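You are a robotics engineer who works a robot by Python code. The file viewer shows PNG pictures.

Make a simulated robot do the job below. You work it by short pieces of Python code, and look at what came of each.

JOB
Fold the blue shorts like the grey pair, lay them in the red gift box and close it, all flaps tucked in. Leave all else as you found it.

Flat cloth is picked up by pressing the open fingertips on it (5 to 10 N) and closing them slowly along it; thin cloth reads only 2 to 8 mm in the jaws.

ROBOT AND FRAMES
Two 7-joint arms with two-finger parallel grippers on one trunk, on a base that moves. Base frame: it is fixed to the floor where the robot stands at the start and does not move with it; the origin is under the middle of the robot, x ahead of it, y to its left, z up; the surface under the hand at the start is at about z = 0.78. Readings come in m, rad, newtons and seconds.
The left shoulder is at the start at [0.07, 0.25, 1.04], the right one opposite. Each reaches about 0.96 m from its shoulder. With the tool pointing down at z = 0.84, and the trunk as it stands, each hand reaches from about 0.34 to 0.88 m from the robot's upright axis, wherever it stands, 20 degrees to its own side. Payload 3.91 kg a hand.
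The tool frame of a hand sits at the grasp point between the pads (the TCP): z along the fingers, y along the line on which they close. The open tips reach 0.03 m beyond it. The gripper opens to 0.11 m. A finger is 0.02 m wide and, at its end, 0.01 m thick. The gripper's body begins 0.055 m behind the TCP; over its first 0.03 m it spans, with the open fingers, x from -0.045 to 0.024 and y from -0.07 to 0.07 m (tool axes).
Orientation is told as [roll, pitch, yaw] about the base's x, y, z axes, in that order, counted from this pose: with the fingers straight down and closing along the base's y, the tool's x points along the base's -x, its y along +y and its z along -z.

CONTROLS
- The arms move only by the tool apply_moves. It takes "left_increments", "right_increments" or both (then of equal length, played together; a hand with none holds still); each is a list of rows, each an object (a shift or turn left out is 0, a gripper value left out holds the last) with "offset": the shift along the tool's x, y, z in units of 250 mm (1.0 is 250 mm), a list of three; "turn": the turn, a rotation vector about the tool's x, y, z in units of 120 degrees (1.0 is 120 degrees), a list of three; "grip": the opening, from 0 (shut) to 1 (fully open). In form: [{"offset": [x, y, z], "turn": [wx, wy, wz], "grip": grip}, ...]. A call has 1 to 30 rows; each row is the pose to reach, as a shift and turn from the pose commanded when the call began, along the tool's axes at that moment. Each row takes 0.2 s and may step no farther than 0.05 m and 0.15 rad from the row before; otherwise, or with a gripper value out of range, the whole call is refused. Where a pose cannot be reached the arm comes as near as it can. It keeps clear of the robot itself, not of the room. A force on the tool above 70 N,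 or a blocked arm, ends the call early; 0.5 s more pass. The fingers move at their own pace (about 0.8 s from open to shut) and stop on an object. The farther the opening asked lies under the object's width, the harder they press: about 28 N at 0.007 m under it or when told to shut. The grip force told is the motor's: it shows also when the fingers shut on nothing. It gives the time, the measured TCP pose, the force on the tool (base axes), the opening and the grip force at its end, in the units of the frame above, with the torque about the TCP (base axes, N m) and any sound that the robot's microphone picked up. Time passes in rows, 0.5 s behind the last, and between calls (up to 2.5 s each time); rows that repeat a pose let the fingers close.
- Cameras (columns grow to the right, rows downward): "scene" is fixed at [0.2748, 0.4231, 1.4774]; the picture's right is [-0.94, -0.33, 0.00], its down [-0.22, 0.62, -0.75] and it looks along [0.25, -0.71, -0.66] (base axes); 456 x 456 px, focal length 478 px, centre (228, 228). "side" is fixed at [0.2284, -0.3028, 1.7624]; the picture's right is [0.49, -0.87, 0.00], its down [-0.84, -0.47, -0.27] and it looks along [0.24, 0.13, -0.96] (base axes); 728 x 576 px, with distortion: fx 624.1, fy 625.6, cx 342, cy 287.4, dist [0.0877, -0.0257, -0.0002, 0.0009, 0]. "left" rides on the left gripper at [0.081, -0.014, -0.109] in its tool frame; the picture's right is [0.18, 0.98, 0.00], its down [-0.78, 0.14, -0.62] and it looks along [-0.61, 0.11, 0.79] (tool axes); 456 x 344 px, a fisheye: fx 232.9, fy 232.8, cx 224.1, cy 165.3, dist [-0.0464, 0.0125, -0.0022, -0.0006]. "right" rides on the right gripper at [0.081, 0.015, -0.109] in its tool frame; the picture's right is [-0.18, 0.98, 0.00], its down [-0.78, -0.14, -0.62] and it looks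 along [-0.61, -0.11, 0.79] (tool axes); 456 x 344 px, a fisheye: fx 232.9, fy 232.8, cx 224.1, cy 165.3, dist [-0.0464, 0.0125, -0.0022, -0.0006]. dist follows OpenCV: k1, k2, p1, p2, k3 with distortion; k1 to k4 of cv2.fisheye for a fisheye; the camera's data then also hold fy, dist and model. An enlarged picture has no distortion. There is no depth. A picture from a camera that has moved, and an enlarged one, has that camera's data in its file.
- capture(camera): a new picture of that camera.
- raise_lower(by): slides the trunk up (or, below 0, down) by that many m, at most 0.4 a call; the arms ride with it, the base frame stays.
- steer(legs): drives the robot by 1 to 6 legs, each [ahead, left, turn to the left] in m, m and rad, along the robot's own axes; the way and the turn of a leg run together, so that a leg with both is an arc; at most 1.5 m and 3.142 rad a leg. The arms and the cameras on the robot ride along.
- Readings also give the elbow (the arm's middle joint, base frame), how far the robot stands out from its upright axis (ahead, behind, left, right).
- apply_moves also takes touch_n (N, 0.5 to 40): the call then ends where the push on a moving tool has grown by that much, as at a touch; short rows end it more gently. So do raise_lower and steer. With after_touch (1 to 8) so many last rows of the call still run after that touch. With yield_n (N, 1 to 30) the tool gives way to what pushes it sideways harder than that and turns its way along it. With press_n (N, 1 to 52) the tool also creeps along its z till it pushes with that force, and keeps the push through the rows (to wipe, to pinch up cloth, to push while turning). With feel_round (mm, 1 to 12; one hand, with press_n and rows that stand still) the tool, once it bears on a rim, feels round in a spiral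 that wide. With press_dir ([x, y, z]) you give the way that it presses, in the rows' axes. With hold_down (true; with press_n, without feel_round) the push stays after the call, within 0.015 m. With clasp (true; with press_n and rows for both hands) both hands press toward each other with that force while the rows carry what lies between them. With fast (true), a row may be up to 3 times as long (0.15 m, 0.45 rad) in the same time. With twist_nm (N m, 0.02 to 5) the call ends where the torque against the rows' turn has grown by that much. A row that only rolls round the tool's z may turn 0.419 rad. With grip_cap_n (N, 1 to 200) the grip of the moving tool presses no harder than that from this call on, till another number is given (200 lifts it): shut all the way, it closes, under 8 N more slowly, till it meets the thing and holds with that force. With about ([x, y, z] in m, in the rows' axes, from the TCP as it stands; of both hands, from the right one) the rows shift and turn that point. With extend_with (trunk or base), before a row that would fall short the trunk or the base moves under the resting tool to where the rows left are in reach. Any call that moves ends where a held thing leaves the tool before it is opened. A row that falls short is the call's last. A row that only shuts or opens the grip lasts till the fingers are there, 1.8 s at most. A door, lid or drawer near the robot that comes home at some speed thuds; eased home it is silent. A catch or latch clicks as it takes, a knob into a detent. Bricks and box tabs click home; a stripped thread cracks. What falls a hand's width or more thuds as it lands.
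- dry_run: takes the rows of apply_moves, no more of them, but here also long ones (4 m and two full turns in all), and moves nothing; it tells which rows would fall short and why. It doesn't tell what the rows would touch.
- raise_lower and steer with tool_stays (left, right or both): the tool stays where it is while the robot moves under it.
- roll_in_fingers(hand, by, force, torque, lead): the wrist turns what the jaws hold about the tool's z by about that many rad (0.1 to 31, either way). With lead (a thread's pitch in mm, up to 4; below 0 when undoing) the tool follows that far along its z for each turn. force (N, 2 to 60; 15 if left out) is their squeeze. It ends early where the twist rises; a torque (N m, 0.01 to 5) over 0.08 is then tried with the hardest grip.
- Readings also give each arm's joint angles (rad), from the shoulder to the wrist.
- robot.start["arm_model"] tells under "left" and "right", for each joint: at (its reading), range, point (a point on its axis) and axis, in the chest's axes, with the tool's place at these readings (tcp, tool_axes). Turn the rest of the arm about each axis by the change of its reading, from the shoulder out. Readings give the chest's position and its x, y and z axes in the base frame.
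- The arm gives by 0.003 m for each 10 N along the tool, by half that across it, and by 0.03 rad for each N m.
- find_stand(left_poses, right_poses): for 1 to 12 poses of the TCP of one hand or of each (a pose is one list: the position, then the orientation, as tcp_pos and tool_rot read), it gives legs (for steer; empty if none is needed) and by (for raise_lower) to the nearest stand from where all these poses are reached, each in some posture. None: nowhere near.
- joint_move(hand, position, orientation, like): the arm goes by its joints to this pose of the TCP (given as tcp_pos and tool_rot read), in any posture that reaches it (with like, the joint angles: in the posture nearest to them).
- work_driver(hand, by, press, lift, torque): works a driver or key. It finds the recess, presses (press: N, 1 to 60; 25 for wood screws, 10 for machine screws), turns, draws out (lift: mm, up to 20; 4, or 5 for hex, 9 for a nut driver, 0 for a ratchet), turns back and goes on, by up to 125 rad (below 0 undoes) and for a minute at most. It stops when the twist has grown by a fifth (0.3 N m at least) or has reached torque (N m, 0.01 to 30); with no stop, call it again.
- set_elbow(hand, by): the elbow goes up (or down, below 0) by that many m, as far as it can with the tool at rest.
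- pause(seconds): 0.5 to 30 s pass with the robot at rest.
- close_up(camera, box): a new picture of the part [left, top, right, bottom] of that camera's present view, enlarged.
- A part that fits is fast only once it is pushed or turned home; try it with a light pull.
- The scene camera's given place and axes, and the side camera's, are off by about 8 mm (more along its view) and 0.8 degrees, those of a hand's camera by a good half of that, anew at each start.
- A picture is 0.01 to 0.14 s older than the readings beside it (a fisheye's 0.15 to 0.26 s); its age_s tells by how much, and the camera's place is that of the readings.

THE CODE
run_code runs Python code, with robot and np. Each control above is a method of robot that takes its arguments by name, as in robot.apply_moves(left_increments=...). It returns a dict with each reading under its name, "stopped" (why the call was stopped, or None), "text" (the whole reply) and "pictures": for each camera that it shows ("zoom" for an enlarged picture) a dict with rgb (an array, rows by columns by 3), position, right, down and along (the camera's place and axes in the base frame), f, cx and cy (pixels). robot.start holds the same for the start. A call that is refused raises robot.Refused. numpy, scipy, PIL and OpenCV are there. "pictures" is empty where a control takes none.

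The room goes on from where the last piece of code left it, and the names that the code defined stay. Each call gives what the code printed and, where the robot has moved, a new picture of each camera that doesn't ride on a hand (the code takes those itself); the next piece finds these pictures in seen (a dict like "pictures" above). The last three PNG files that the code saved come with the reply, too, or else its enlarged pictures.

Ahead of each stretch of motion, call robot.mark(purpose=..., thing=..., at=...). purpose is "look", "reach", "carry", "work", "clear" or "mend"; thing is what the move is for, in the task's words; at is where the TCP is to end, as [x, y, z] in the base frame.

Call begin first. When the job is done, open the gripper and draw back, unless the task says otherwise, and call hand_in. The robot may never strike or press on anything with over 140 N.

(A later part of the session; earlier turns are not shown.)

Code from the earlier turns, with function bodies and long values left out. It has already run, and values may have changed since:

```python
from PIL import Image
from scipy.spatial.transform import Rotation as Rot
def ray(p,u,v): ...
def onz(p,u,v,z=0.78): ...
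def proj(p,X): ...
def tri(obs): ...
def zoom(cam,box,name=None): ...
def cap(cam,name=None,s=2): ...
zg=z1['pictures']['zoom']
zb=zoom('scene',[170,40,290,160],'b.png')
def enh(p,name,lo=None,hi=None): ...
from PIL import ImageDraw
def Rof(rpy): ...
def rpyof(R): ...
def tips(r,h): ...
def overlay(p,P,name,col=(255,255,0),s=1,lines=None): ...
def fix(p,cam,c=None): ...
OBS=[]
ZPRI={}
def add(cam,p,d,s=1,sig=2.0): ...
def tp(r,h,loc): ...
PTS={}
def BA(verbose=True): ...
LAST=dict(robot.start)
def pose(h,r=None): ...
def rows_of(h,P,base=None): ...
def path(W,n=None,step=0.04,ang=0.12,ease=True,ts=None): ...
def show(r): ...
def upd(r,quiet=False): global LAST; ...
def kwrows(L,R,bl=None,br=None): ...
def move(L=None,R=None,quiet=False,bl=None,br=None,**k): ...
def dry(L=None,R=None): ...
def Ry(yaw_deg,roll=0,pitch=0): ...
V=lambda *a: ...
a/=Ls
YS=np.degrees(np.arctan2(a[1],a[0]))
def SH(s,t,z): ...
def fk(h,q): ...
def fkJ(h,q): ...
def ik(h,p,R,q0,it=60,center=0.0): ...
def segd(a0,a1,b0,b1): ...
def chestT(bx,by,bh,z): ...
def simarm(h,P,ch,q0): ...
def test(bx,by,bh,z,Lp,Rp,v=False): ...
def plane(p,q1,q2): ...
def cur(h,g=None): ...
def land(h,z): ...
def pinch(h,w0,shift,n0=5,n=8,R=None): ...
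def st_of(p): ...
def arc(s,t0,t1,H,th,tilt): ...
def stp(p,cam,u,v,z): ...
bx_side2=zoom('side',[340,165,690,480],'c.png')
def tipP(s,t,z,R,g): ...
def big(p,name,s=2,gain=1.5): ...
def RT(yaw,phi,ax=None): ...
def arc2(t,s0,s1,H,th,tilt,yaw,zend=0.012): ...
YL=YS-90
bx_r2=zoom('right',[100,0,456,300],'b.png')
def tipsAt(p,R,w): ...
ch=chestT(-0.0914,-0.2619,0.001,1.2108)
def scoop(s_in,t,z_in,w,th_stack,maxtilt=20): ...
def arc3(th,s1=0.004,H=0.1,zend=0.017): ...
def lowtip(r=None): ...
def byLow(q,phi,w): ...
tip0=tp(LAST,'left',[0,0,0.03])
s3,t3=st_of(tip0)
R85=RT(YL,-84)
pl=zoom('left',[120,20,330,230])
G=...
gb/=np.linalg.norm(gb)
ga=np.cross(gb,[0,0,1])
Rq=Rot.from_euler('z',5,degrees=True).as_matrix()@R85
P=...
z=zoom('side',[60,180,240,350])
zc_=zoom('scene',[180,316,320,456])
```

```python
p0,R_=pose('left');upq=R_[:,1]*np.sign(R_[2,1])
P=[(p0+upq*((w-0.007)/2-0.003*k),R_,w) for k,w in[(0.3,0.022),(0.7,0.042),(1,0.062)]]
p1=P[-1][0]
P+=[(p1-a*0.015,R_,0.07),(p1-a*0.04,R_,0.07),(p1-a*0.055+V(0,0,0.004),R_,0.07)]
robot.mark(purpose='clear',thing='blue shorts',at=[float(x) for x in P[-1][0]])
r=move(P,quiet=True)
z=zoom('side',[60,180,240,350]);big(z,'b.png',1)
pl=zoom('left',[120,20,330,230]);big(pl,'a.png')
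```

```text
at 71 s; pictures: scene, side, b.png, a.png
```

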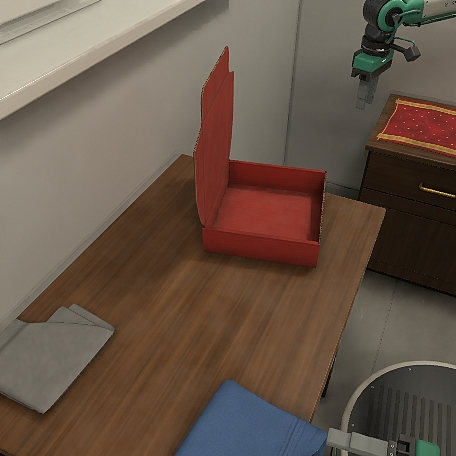

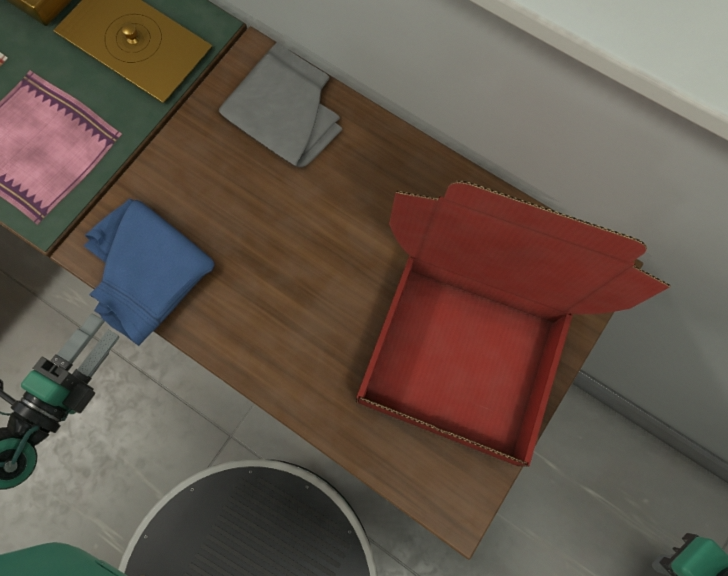

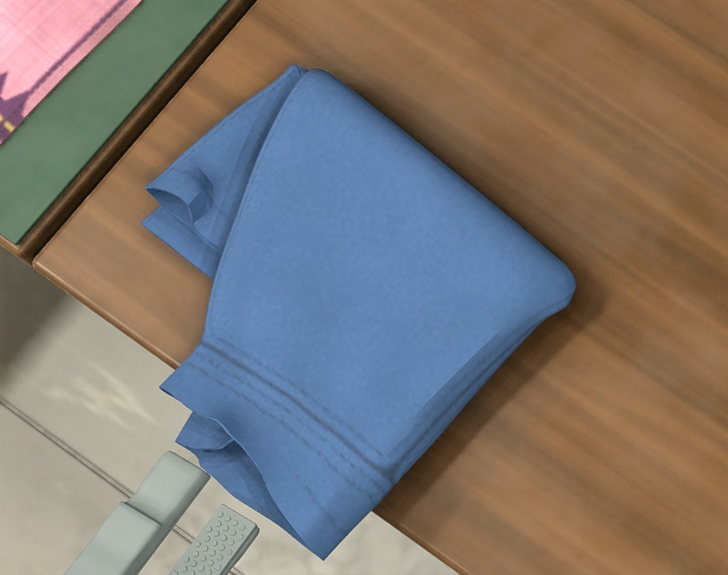

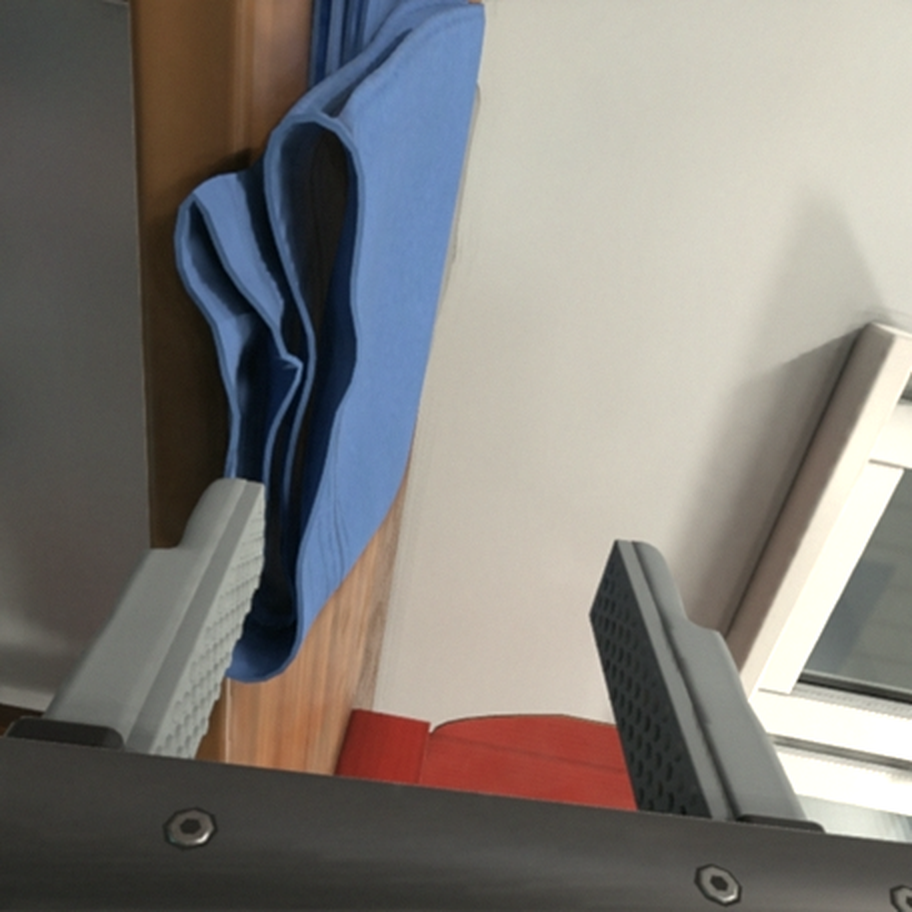

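```python
def montage(cam,centers,half,name,tile=300,cols=3,gain=1.5,P=None):
    """zoom crops round picture points; returns camera dicts that fit the tiles' pixels in the montage"""
    rows=(len(centers)+cols-1)//cols;M=Image.new('RGB',(cols*tile,rows*tile));out=[]
    for i,(u,v) in enumerate(centers):
        u=int(round(u));v=int(round(v))
        W_,H_=(728,576) if cam=='side' else ((456,456) if cam=='scene' else (456,344))
        u=min(max(u,half),W_-half);v=min(max(v,half),H_-half)
        p=zoom(cam,[u-half,v-half,u+half,v+half]);h,w=p['rgb'].shape[:2];m=min(h,w);x0=(w-m)//2;y0=(h-m)//2
        im=Image.fromarray(np.clip(p['rgb'][y0:y0+m,x0:x0+m]*float(gain),0,255).astype(np.uint8)).resize((tile,tile),Image.LANCZOS)
        ox,oy=(i%cols)*tile,(i//cols)*tile;M.paste(im,(ox,oy));s=tile/m
        q={k:v_ for k,v_ in p.items() if k!='rgb'};q['f']=p['f']*s;q['cx']=(p['cx']-x0)*s+ox;q['cy']=(p['cy']-y0)*s+oy;out.append(q)
    d=ImageDraw.Draw(M)
    if P is not None:
        for i,q in enumerate(out):
            ox,oy=(i%cols)*tile,(i//cols)*tile
            for u,v in proj(fix(q,cam),P):
                if ox<u<ox+tile and oy<v<oy+tile: d.ellipse([u-2,v-2,u+2,v+2],fill=(0,255,255))
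    M.save(name);return out
mS=montage('side',[(412,259),(568,314),(361,397),(527,462),(396,194),(445,196),(637,262),(667,286),(392,226)],16,'a.png')
mC=montage('scene',[(203,228),(231,163),(319,243),(325,172),(204,250),(317,265),(200,128),(231,72),(226,50)],14,'b.png')
mC[0]['f'],mS[0]['f']
```

```text
at 71 s; pictures: a.png, b.png
```

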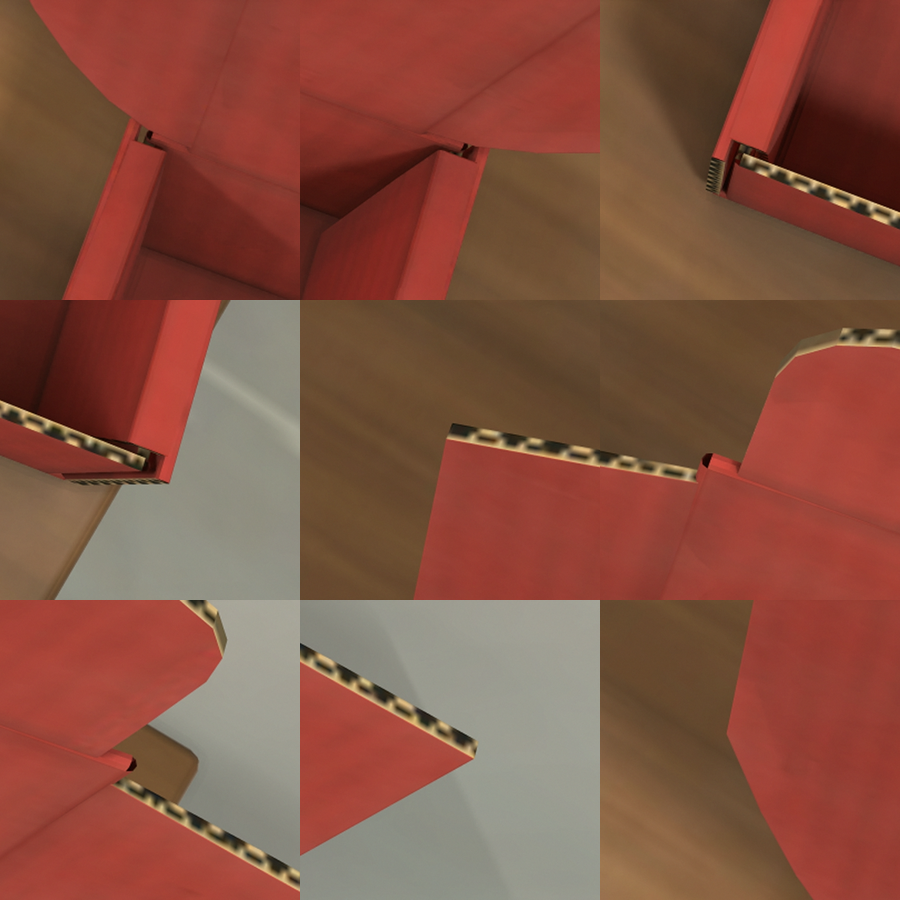

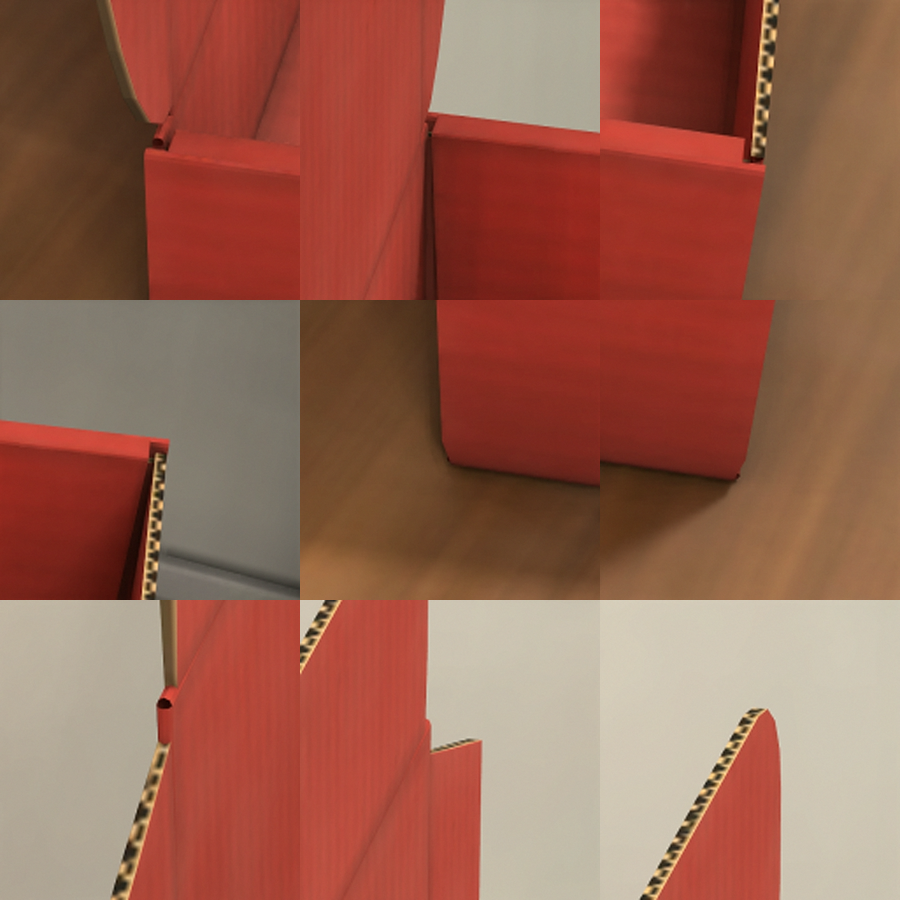

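```python
OBS[:]=[o for o in OBS if not(o[2] in('FLtop','FRtop','BLtop','BLbot','FLbot','lidTL','lidTR','creaseL','creaseR') and o[0] in('side','scene'))]
for i,k,q in[(0,'BLtop',(133,121)),(1,'BRtop',(487,147)),(2,'FLtop',(713,157)),(3,'FRtop',(169,481)),(5,'cL',(708,461)),(6,'cR',(133,765)),(7,'lidTR',(474,760))]: add('side',mS[i],{k:q},1,4)
for i,k,q in[(0,'BLtop',(145,150)),(1,'BRtop',(428,113)),(2,'FLtop',(765,167)),(3,'FRtop',(168,440)),(4,'BLbot',(446,459)),(5,'FLbot',(738,479)),(6,'cL',(165,703)),(7,'lidTR',(481,741)),(7,'cR',(428,720))]: add('scene',mC[i],{k:q},1,4)
add('right',bx_r2,{'FLtop':(307,70),'FRtop':(184,193),'BLtop':(333,203)},1,2)
add('side',mS[4],{'lidTL':(449,432)},1,5);add('scene',zb,{'lidTL':(91,424)},1,3)
ZPRI.update({'FLbot':(0.7815,0.001),'BLbot':(0.7815,0.001)})
BA()
for k in['BLtop','BRtop','FLtop','FRtop','BLbot','FLbot','cL','cR','lidTL','lidTR']: print(k,PTS[k])
def boxframe():
    global HO,bu,bv,YB
    v1=PTS['BLtop']-PTS['BRtop']+PTS['FLtop']-PTS['FRtop'];u1=PTS['FLtop']-PTS['BLtop']+PTS['FRtop']-PTS['BRtop']
    y1=np.arctan2(-v1[0],v1[1]);y2=np.arctan2(-u1[1],-u1[0]);print(np.degrees([y1,y2]));y=(y1+y2)/2;YB=np.degrees(y)
    bu=-V(np.cos(y),np.sin(y),0);bv=V(-np.sin(y),np.cos(y),0)
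    HO=(PTS['BLtop']+PTS['BRtop'])/2*[1,1,0]
boxframe()
def BX(u,v,z): return HO+bu*u+bv*v+V(0,0,z)
def uvz(p): return V((p-HO)@bu,(p-HO)@bv,p[2])
for k in['BLtop','BRtop','FLtop','FRtop','BLbot','FLbot','cL','cR','lidTL','lidTR']: print(k,uvz(PTS[k]))
def onplane(p,u,v,P0,n):
    o,d=ray(p,u,v);return o+d*((P0-o)@n)/(d@n)
nl=np.cross(PTS['cL']-PTS['cR'],PTS['cL']-BX(0.001,0.11,0.843));nl/=np.linalg.norm(nl)
for k,i,q in[('flapL root',5,(697,483)),('tuckL root',5,(740,470)),('tuckL top',5,(840,346)),('tuckL side',5,(776,378)),('kink',8,(727,733)),('hingeL',0,(190,150)),('hingeR',1,(424,133)),('tuckR root',6,(103,755))]: print(k,uvz(onplane(fix(mS[i],'side'),*q,PTS['cL']+bu*0.0012,nl)))
for k,q in[('t1',(143,107)),('t2',(153,130)),('t3',(168,155)),('t4',(181,168)),('r1',(574,263)),('r2',(530,270)),('r3',(495,272))]: print(k,uvz(onplane(fix(bx_side2,'side'),*q,PTS['cL']+bu*0.0012,nl)))
for k,i,q in[('innerL',0,(166,151)),('innerR',1,(440,150)),('innerFL',2,(768,149)),('innerFR',3,(133,443)),('frontwallL',2,(742,157)),('frontwallR',3,(146,466))]: print(k,uvz(onz(fix(mS[i],'side'),*q,PTS['BLtop'][2])))
```

```text
side [ 0.0066  0.0006 -0.0042  0.0075  0.0037 -0.0024]
scene [ 0.0017 -0.0005  0.0022  0.0049 -0.0021 -0.003 ]
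left [0.0018 0.0004 0.0003 0.0001 0.0003 0.0031]
right [ 0.0003 -0.0015  0.0002  0.002  -0.0023  0.0017]
rms 0.35536168078869357 []
BLtop [ 0.566  -0.2479  0.8445]
BRtop [ 0.6016 -0.5034  0.8452]
FLtop [ 0.3329 -0.2807  0.8435]
FRtop [ 0.3699 -0.5376  0.8428]
BLbot [ 0.5663 -0.2477  0.7815]
FLbot [ 0.334  -0.2783  0.7815]
cL [ 0.5653 -0.2603  1.073 ]
cR [ 0.598  -0.4926  1.0739]
lidTL [ 0.5573 -0.2073  1.0492]
lidTR [ 0.6047 -0.5457  1.0475]
[8.0585 8.2029]
BLtop [-0.0005  0.129   0.8445]
BRtop [ 0.0005 -0.129   0.8452]
FLtop [0.235  0.1294 0.8435]
FRtop [ 0.2346 -0.13    0.8428]
BLbot [-0.0008  0.1291  0.7815]
FLbot [0.2335 0.1317 0.7815]
cL [0.002  0.1168 1.073 ]
cR [ 0.0025 -0.1178  1.0739]
lidTL [0.0024 0.1704 1.0492]
lidTR [ 0.0033 -0.1713  1.0475]
flapL root [0.0032 0.1172 1.0673]
tuckL root [0.0032 0.1119 1.0763]
tuckL top [0.0035 0.1051 1.1236]
tuckL side [0.0034 0.1118 1.1081]
kink [0.0025 0.1707 0.9432]
hingeL [0.0022 0.1169 0.8464]
hingeR [ 0.0027 -0.1166  0.8477]
tuckR root [ 0.0037 -0.1125  1.0766]
t1 [0.0025 0.1685 0.9458]
t2 [0.0024 0.1568 0.9074]
t3 [0.0022 0.1397 0.8653]
t4 [0.0022 0.126  0.8464]
r1 [ 0.0032 -0.1713  0.9435]
r2 [ 0.003  -0.156   0.8994]
r3 [ 0.0028 -0.1397  0.8687]
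innerL [0.0034 0.1212 0.8445]
innerR [ 0.0036 -0.1211  0.8445]
innerFL [0.2305 0.1207 0.8445]
innerFR [ 0.231  -0.1218  0.8445]
frontwallL [0.2336 0.1246 0.8445]
frontwallR [ 0.234  -0.125   0.8445]
at 71 s; pictures: none, as the robot has not moved
```

```python
for k,q,zz in[('foldL',(318,69),.795),('foldM',(450,172),.797),('foldR',(576,285),.797),('waistL',(160,387),.795),('waistR',(323,560),.795),('spine',(480,395),.795)]: print(k,stp(z,'side',*q,zz))
YL=YS-90-3
a2=Rot.from_euler('z',-3,degrees=True).apply(a);b2=np.cross([0,0,1],a2)
def scoop2(q,w,th_stack,maxtilt=32):
    phi=min(maxtilt,np.degrees(np.arcsin(min(0.9,th_stack/(w+0.007)))));R=RT(YL,phi,b2)
    y=R[:,1]*np.sign(R[:,1]@a)
    return q+y*w/2-R[:,2]*0.03,R
w0=0.06
ph,Rh=scoop2(SH(0.060,0.092,0.83),w0,0.0135)
P=path([cur('left',0.07),tipP(-0.075,0.065,0.865,RT(YL+5,-72),0.068),tipP(-0.01,0.08,0.885,RT(YL+2,-35),0.064),(ph,Rh,w0)],n=16)
print(min(tipsAt(p,R,g)[:,2].min() for p,R,g in P))
d=dry(P)
robot.mark(purpose='reach',thing='blue shorts',at=[float(x) for x in ph])
r=move(P)
pl=zoom('left',[110,30,340,260]);big(pl,'a.png')
pq,Rq_=scoop2(SH(0.060,0.092,0.795),w0,0.0135)
overlay(fix(pl,'left'),tipsAt(pq,Rq_,w0),'a.png',s=2)
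```

```text
foldL [0.1139 0.1753]
foldM [0.1086 0.0862]
foldR [ 0.0982 -0.0002]
waistL [-0.0548  0.1303]
waistR [-0.0744  0.0132]
spine [0.0292 0.0037]
0.7987539819371877
left hand would fall short: row 6, 7 (row 6: joint 4 at its end (1 is at the shoulder); short by 0.009 m and 0.07 rad; another posture of the arm reaches the last pose; with extend_with the robot looks for a place from which the rows are in reach)
left p [0.2454, 0.1178, 0.8949] rot [0.972, -0.015, -1.67] F [-0.6, 0.5, 0.3] T [-0.01, 0.02, 0.03] w 0.0662 0.1 elb [-0.0284, 0.389, 1.2472] q [0.265, 1.698, -1.36, 2.506, -0.686, -0.852, 0.435]
right p [0.3238, -0.7093, 0.9684] rot [0.003, -0.004, -0.349] F [-0.4, -0.1, 0.0] T [0.0, 0.01, -0.02] w 0.0305 0.1 elb [0.0158, -0.907, 1.2016] q [1.187, 1.524, -1.335, 2.149, -1.669, 1.45, -2.166]
  > left hand out of reach, approached as far as the arm can: row 6 (row 6: joint 4 at its end (1 is at the shoulder); short by 0.009 m and 0.07 rad)
  > left joints allow a turn about the tool's z of: [3.491, -2.618]
t 72.8 base [-0.0953, -0.2604, 0.001] chest [-0.0926, -0.2603, 1.2136]
at 73 s; pictures: scene, side, a.png
```

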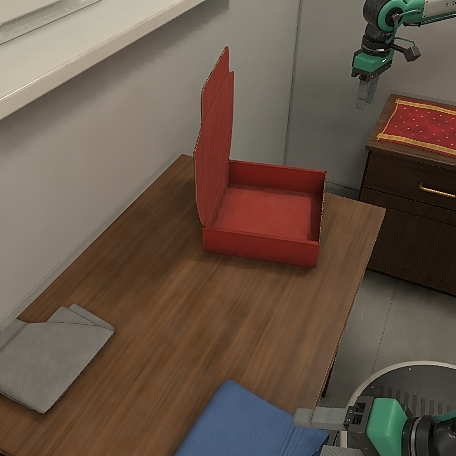

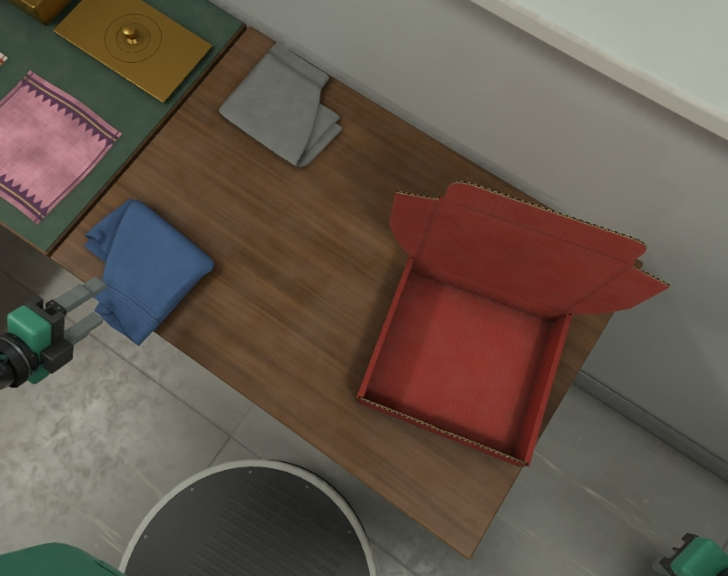

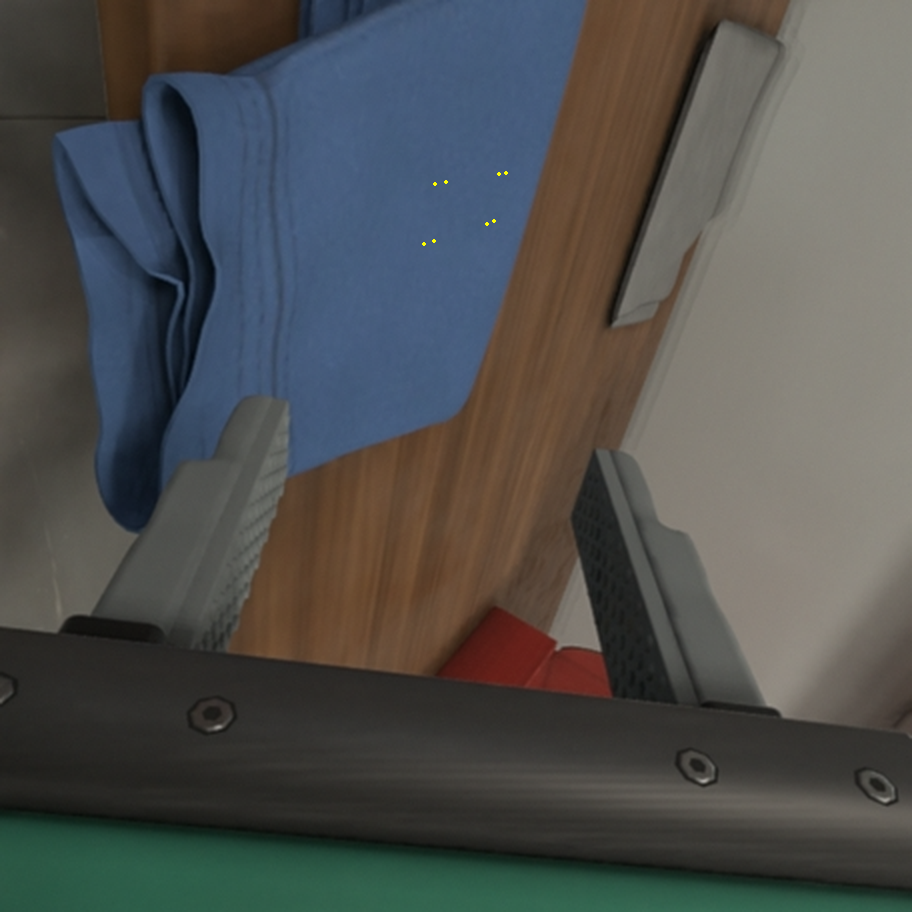

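```python
def ok(L=None,R=None):
    t=robot.dry_run(**kwrows(L,R))['text'];print(t);return 'every row' in t
def RBt(phi,yaw=None):
    # fold faces -v; phi>0: wrist toward -v
    return Rot.from_rotvec(np.radians(phi)*(-bu)).as_matrix()@Ry(YB-180 if yaw is None else yaw)
print(RBt(25)[:,2]@bv)
def tipB(u,v,z,R,g): return (BX(u,v,z)-R[:,2]*0.03,R,g)
P=path([cur('left',0.066),tipP(0.0,0.08,0.877,RT(YL+2,-38),0.064),(ph,Rh,w0)],n=11)
C=[(SH(0.06,0.09,1.0),Ry(YL),0),(V(0.42,-0.1,1.03),Ry(YL-45),0),tipB(0.122,0.09,1.0,RBt(0),0),tipB(0.122,0.085,0.92,RBt(5),0),tipB(0.122,0.02,0.86,RBt(18),0),tipB(0.122,-0.04,0.805,RBt(25),0),tipB(0.122,-0.09,0.85,RBt(20),0)]
ok(P+C)
for x in simarm('left',P+C,ch,LAST['left_joint angles'])[-7:]: print(x[0].round(2),round(x[1],3),x[2][1].round(2),x[2][2].round(2))
if ok(P):
    robot.mark(purpose='reach',thing='blue shorts',at=[float(x) for x in ph])
    r=move(P)
    pl=zoom('left',[110,30,340,260])
    overlay(fix(pl,'left'),tipsAt(pq,Rq_,w0),'a.png',s=2)
```

```text
0.42261826174069944
left hand would fall short: row 17, 18 (row 17: joint 2 at its end (1 is at the shoulder); short by 0.016 m and 0.017 rad; no clear posture reaches the last pose from here; it does with the base 0.0 m ahead and -0.1 to the left; it does with the tool turned by [-0.157, -0.192, -0.07] rad about the base axes; with extend_with the robot looks for a place from which the rows are in reach)
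[ 0.85  1.18 -0.77  2.06  1.4  -1.79 -0.97] 0.0 [0.11 0.35 1.11] [0.38 0.12 1.19]
[ 1.1   0.62 -0.97  1.99  1.33 -2.   -1.31] 0.0 [0.28 0.21 1.07] [ 0.42 -0.1   1.22]
[ 1.24  0.15 -1.15  1.62  1.25 -1.94 -1.65] 0.0 [0.35 0.03 1.09] [ 0.45 -0.3   1.22]
[ 1.17  0.12 -1.26  1.55  1.15 -1.89 -1.69] 0.0 [0.35 0.02 1.06] [ 0.45 -0.33  1.14]
[ 1.19 -0.16 -1.42  1.13  1.08 -1.91 -1.75] 0.0 [ 0.34 -0.09  1.07] [ 0.47 -0.44  1.07]
[ 1.11 -0.4  -1.4   0.71  0.9  -1.87 -1.88] 0.024 [ 0.31 -0.19  1.09] [ 0.48 -0.5   1.01]
[ 1.35 -0.4  -1.74  0.73  1.43 -1.7  -1.76] 0.055 [ 0.32 -0.19  1.09] [ 0.49 -0.51  1.05]
every row is in reach
left p [0.4198, 0.1164, 0.8532] rot [-0.198, -0.003, -1.726] F [0.3, 0.6, 0.2] T [0.0, -0.01, -0.01] w 0.061 0.0 elb [0.1434, 0.3168, 1.0516] q [0.768, 0.991, -0.953, 1.754, 1.248, -1.731, -1.084]
right p [0.3239, -0.7097, 0.9682] rot [0.003, -0.004, -0.349] F [-1.1, -0.1, 0.5] T [-0.01, -0.02, -0.01] w 0.0305 0.1 elb [0.0108, -0.9085, 1.2035] q [1.187, 1.527, -1.335, 2.152, -1.669, 1.449, -2.164]
  > left joints allow a turn about the tool's z of: [1.92, -4.189]
t 75.5 base [-0.0953, -0.2604, 0.001] chest [-0.0931, -0.2603, 1.213]
at 75 s; pictures: scene, side, a.png
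```

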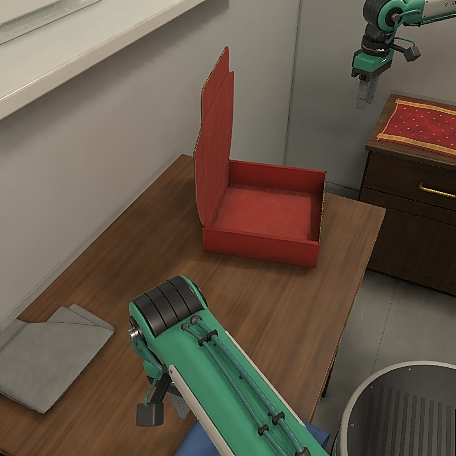

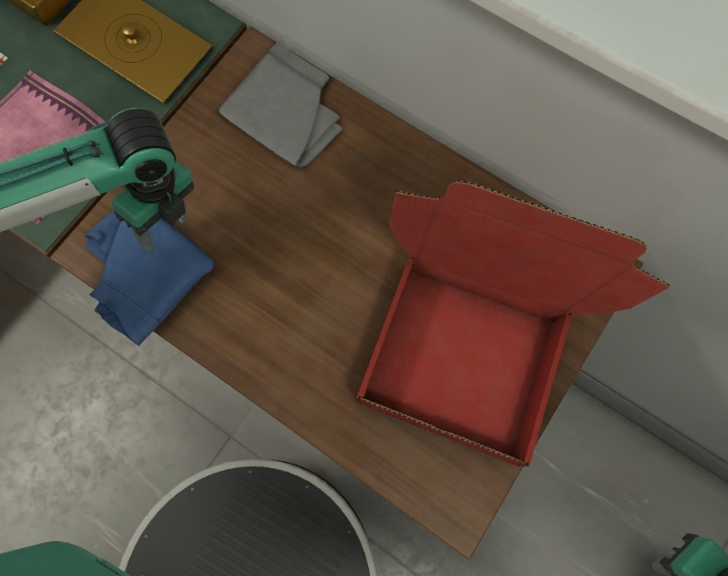

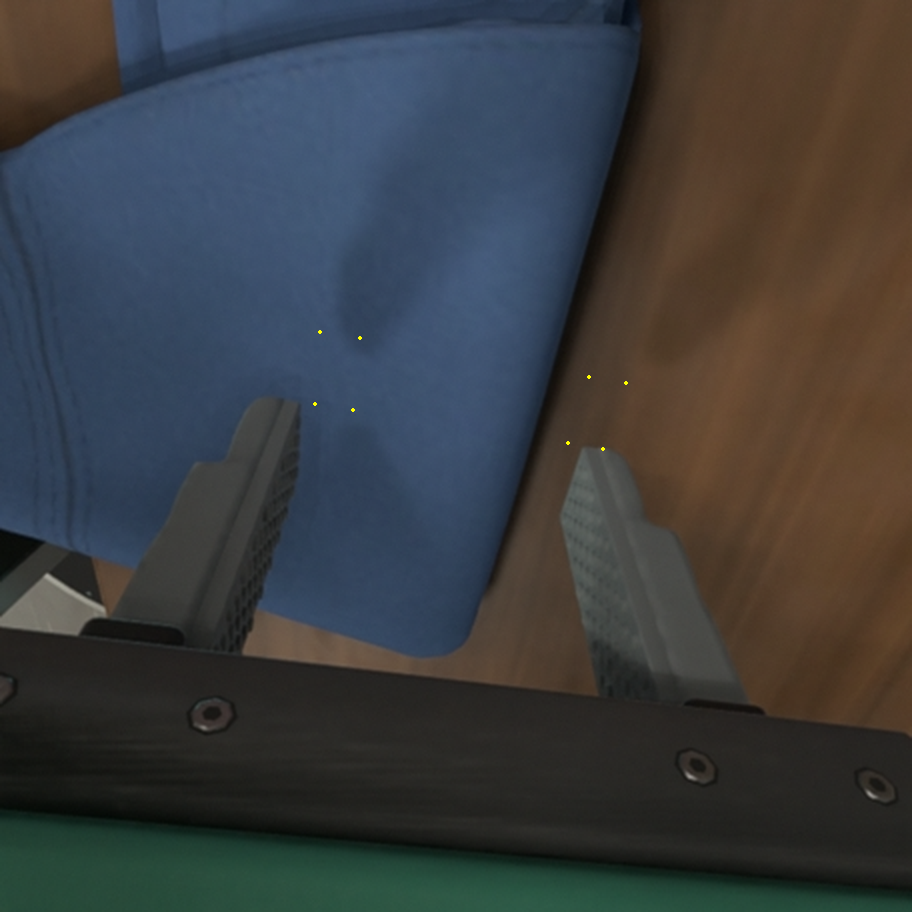

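```python
q=SH(0.061,0.092,0.799)
p,R=scoop2(q,w0,0.0135)
robot.mark(purpose='reach',thing='blue shorts',at=[float(x) for x in p])
r=move(path([cur('left',w0),(p,R,w0)],n=4),quiet=True)
P=[(p,R,w0)]*4
for w in np.linspace(w0,0.018,11)[1:]: P.append((*scoop2(q,w,0.0135),w))
pe,Re_=P[-1][:2];ye=Re_[:,1]*np.sign(Re_[:,1]@a)
P+=[(pe-a2*0.002,Re_,0.011),(pe-a2*0.003,Re_,0.0),(pe-a2*0.003,Re_,0)]
robot.mark(purpose='work',thing='blue shorts',at=[float(x) for x in P[-1][0]])
r=move(P,press_n=7,bl=(p,R))
print(tips(LAST,'left')[:,2])
pl=zoom('left',[130,50,320,240]);big(pl,'a.png')
z=zoom('side',[70,170,250,350]);big(z,'b.png',1)
```

```text
left p [0.4042, 0.1187, 0.8136] rot [-0.565, 0.0, -1.724] F [2.4, -1.5, 8.1] T [0.02, 0.06, 0.01] w 0.0072 22.6 elb [0.1835, 0.283, 1.0335] q [0.82, 0.862, -1.065, 1.51, 1.344, -1.962, -1.136]
right p [0.3212, -0.7104, 0.9672] rot [0.005, -0.004, -0.349] F [-0.5, -0.3, 0.1] T [0.04, 0.01, 0.0] w 0.0305 0.0 elb [0.0096, -0.9085, 1.2019] q [1.192, 1.529, -1.332, 2.154, -1.663, 1.456, -2.166]
  > left joints allow a turn about the tool's z of: [1.745, -4.014]
t 80.3 base [-0.0953, -0.2604, 0.001] chest [-0.0916, -0.2617, 1.2104]
[0.7902 0.7902 0.7955 0.7955 0.7863 0.7863 0.781  0.781 ]
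at 80 s; pictures: scene, side, a.png, b.png
```

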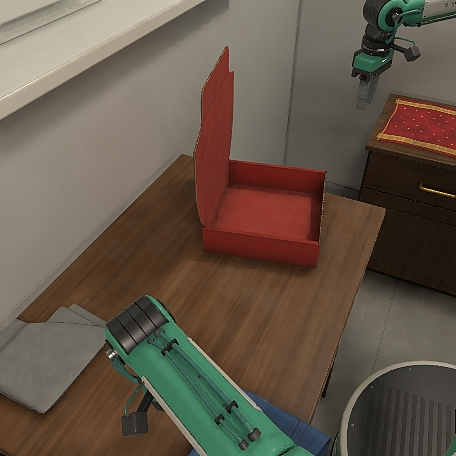

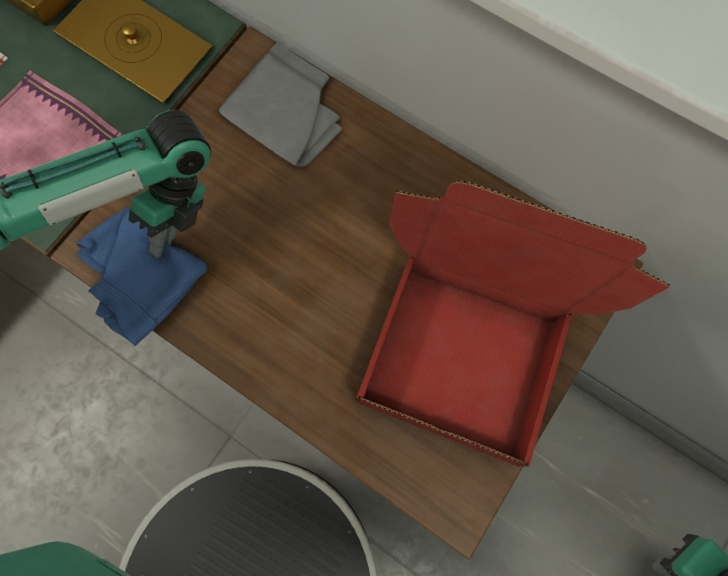

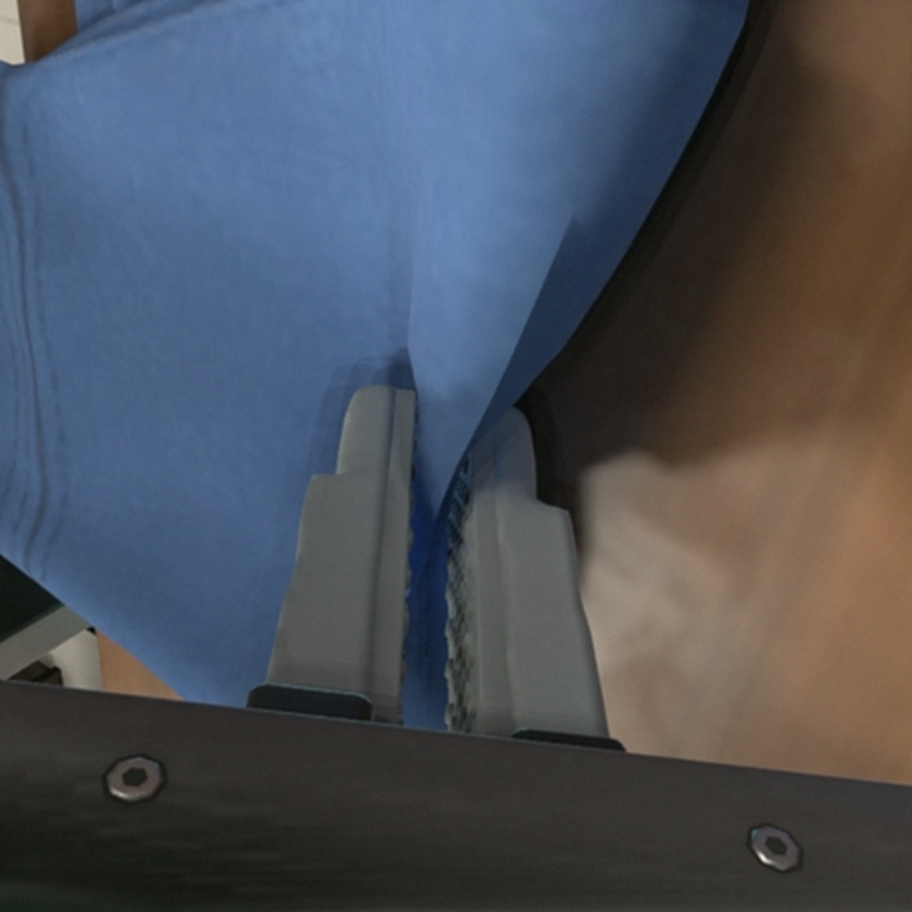

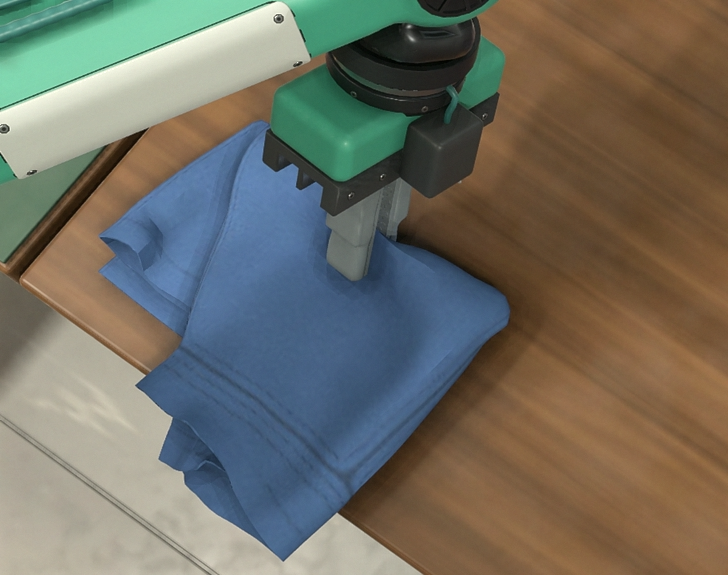

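```python
for k,q,zz in[('botOut',(100,271),.784),('topOut',(99,238),.79),('waistL',(135,385),.795),('waistR',(282,561),.795),('foldR',(510,312),.797)]: print(k,stp(z,'side',*q,zz))
tip0=tp(LAST,'left',[0,0,0.03]);s4,t4=st_of(tip0);print(s4,t4)
P=path([cur('left',0),tipP(s4+0.004,t4,0.825,RT(YL,24,b2),0),tipP(s4+0.008,t4,0.875,RT(YL,10,b2),0)],n=6)
robot.mark(purpose='carry',thing='blue shorts',at=[float(x) for x in P[-1][0]])
r=move(P)
pl=zoom('left',[100,0,350,250]);big(pl,'a.png')
z=zoom('side',[50,160,250,360]);big(z,'b.png',1)
zc_=zoom('scene',[140,306,330,456]);big(zc_,'c.png',2)
```

```text
botOut [-0.0154  0.1979]
topOut [-0.0024  0.207 ]
waistL [-0.0513  0.1367]
waistR [-0.0778  0.0179]
foldR [0.0869 0.0057]
0.06403302378096115 0.09141502124942055
left p [0.4011, 0.12, 0.9029] rot [-0.17, 0.0, -1.726] F [-0.6, 0.6, -0.5] T [0.0, 0.07, -0.02] w 0.0071 22.0 elb [0.1356, 0.3391, 1.0982] q [0.915, 1.108, -1.065, 1.88, 1.367, -1.709, -1.018]
right p [0.323, -0.709, 0.9684] rot [0.003, -0.004, -0.349] F [0.0, -0.2, 0.6] T [0.03, -0.03, 0.03] w 0.0305 0.1 elb [0.0096, -0.9085, 1.2019] q [1.19, 1.527, -1.332, 2.152, -1.665, 1.456, -2.166]
  > left joints allow a turn about the tool's z of: [1.92, -4.014]
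t 81.9 base [-0.0953, -0.2604, 0.001] chest [-0.0923, -0.2612, 1.2108]
at 82 s; pictures: scene, side, a.png, b.png, c.png
```

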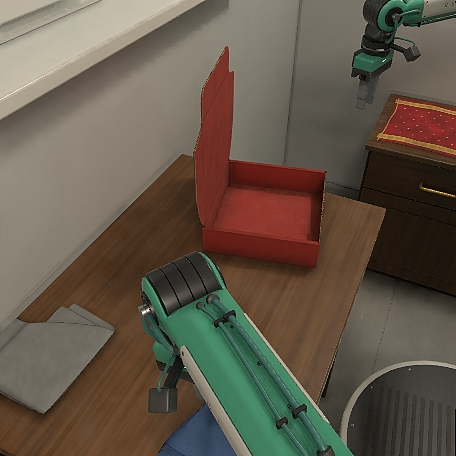

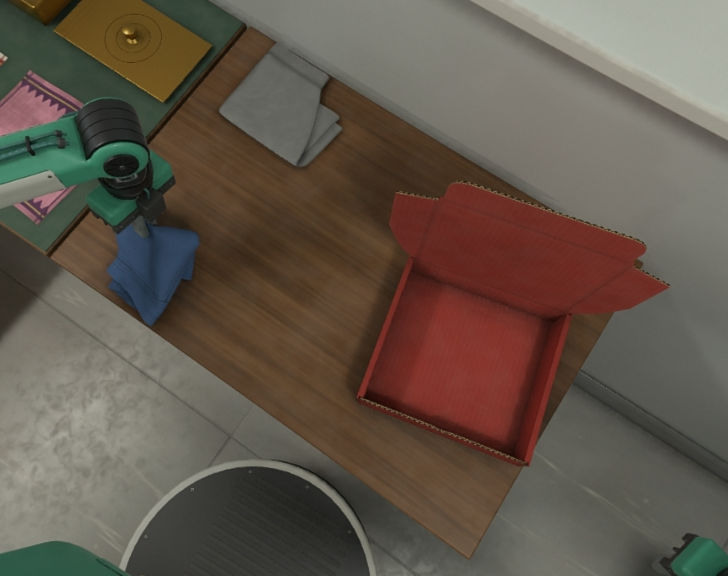

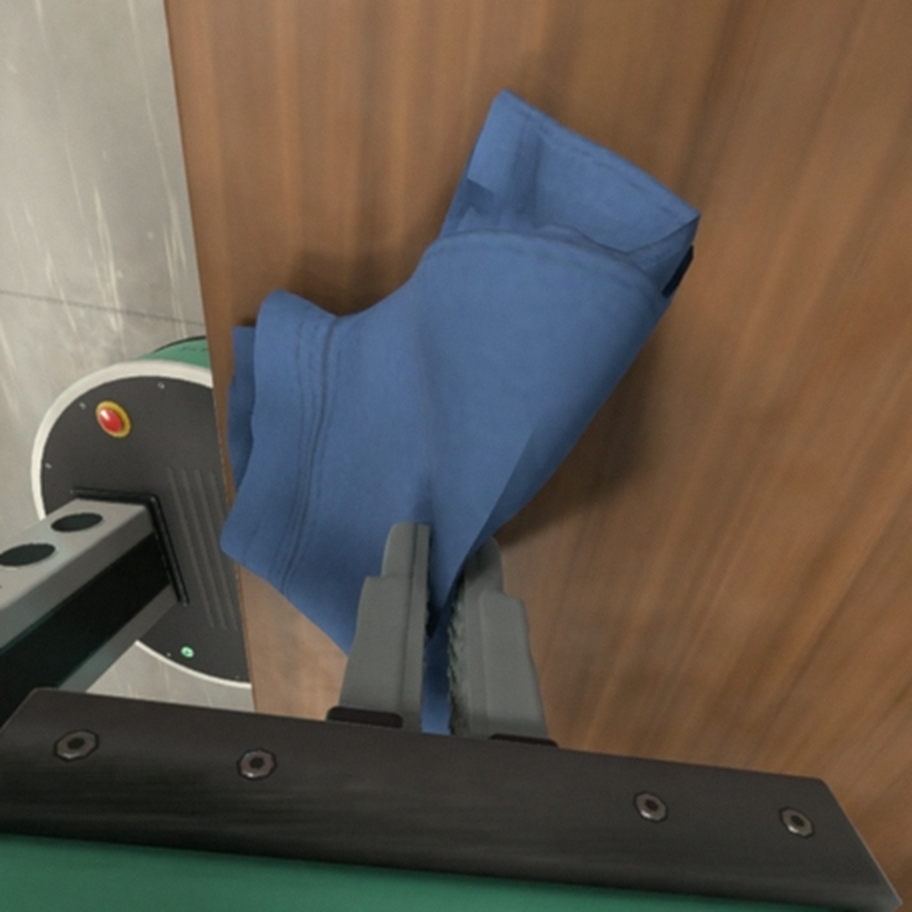

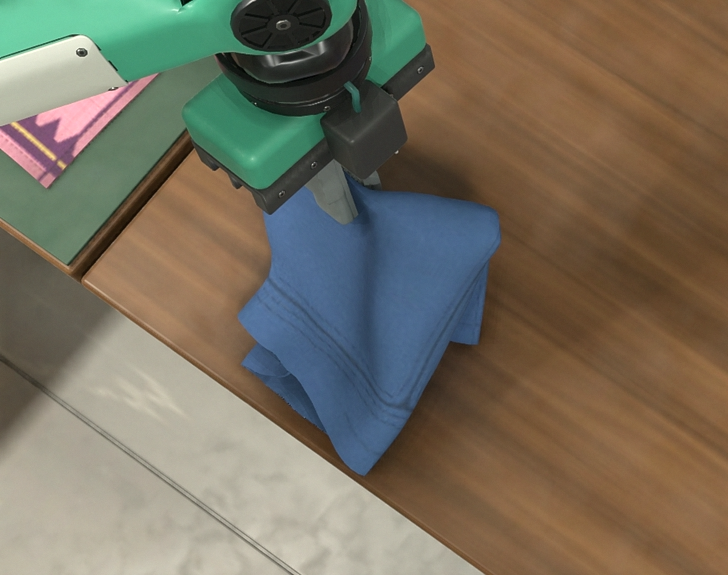

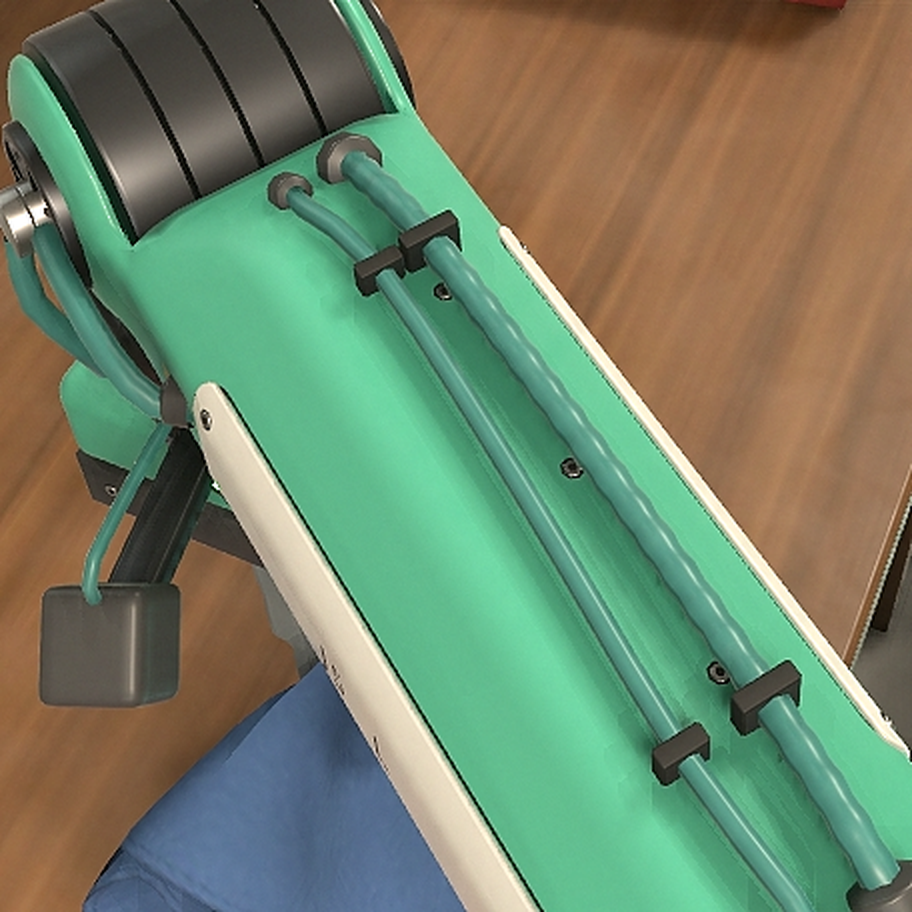

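```python
tip0=tp(LAST,'left',[0,0,0.03])
W=[cur('left',0),(SH(s4+0.012,t4-0.005,0.97),Ry(YL-8),0),(V(0.415,0.03,1.02),Ry(YL-40),0),(V(0.425,-0.05,1.025),Ry(YB-180),0)]
P=path(W,n=16)
if ok(P):
    robot.mark(purpose='carry',thing='blue shorts',at=[float(x) for x in P[-1][0]])
    r=move(P)
    pl=zoom('left',[100,0,350,250]);big(pl,'a.png')
    u,v=proj(fix(seen['side'],'side'),V(0.425,-0.05,0.93))[0];z=zoom('side',[int(u-90),int(v-90),int(u+90),int(v+90)]);big(z,'b.png',1)
    u,v=proj(fix(seen['scene'],'scene'),V(0.425,-0.05,0.93))[0];zc_=zoom('scene',[int(u-90),int(v-90),int(u+90),int(v+90)]);big(zc_,'c.png',2)
```

```text
every row is in reach
left p [0.4266, -0.0507, 1.0241] rot [-0.003, -0.003, -2.993] F [0.4, 0.9, -0.6] T [-0.01, 0.01, 0.04] w 0.0072 21.6 elb [0.2513, 0.2682, 1.136] q [1.285, 0.819, -1.203, 2.002, 1.456, -1.794, -1.857]
right p [0.323, -0.7095, 0.9681] rot [0.003, -0.004, -0.349] F [0.2, 0.9, -0.1] T [0.01, -0.03, 0.0] w 0.0305 0.1 elb [0.0096, -0.9085, 1.2019] q [1.19, 1.529, -1.332, 2.154, -1.665, 1.454, -2.166]
  > left joints allow a turn about the tool's z of: [1.047, -4.887]
t 86.1 base [-0.0953, -0.2604, 0.001] chest [-0.0926, -0.2615, 1.2107]
at 88 s; pictures: scene, side, a.png, b.png, c.png
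```

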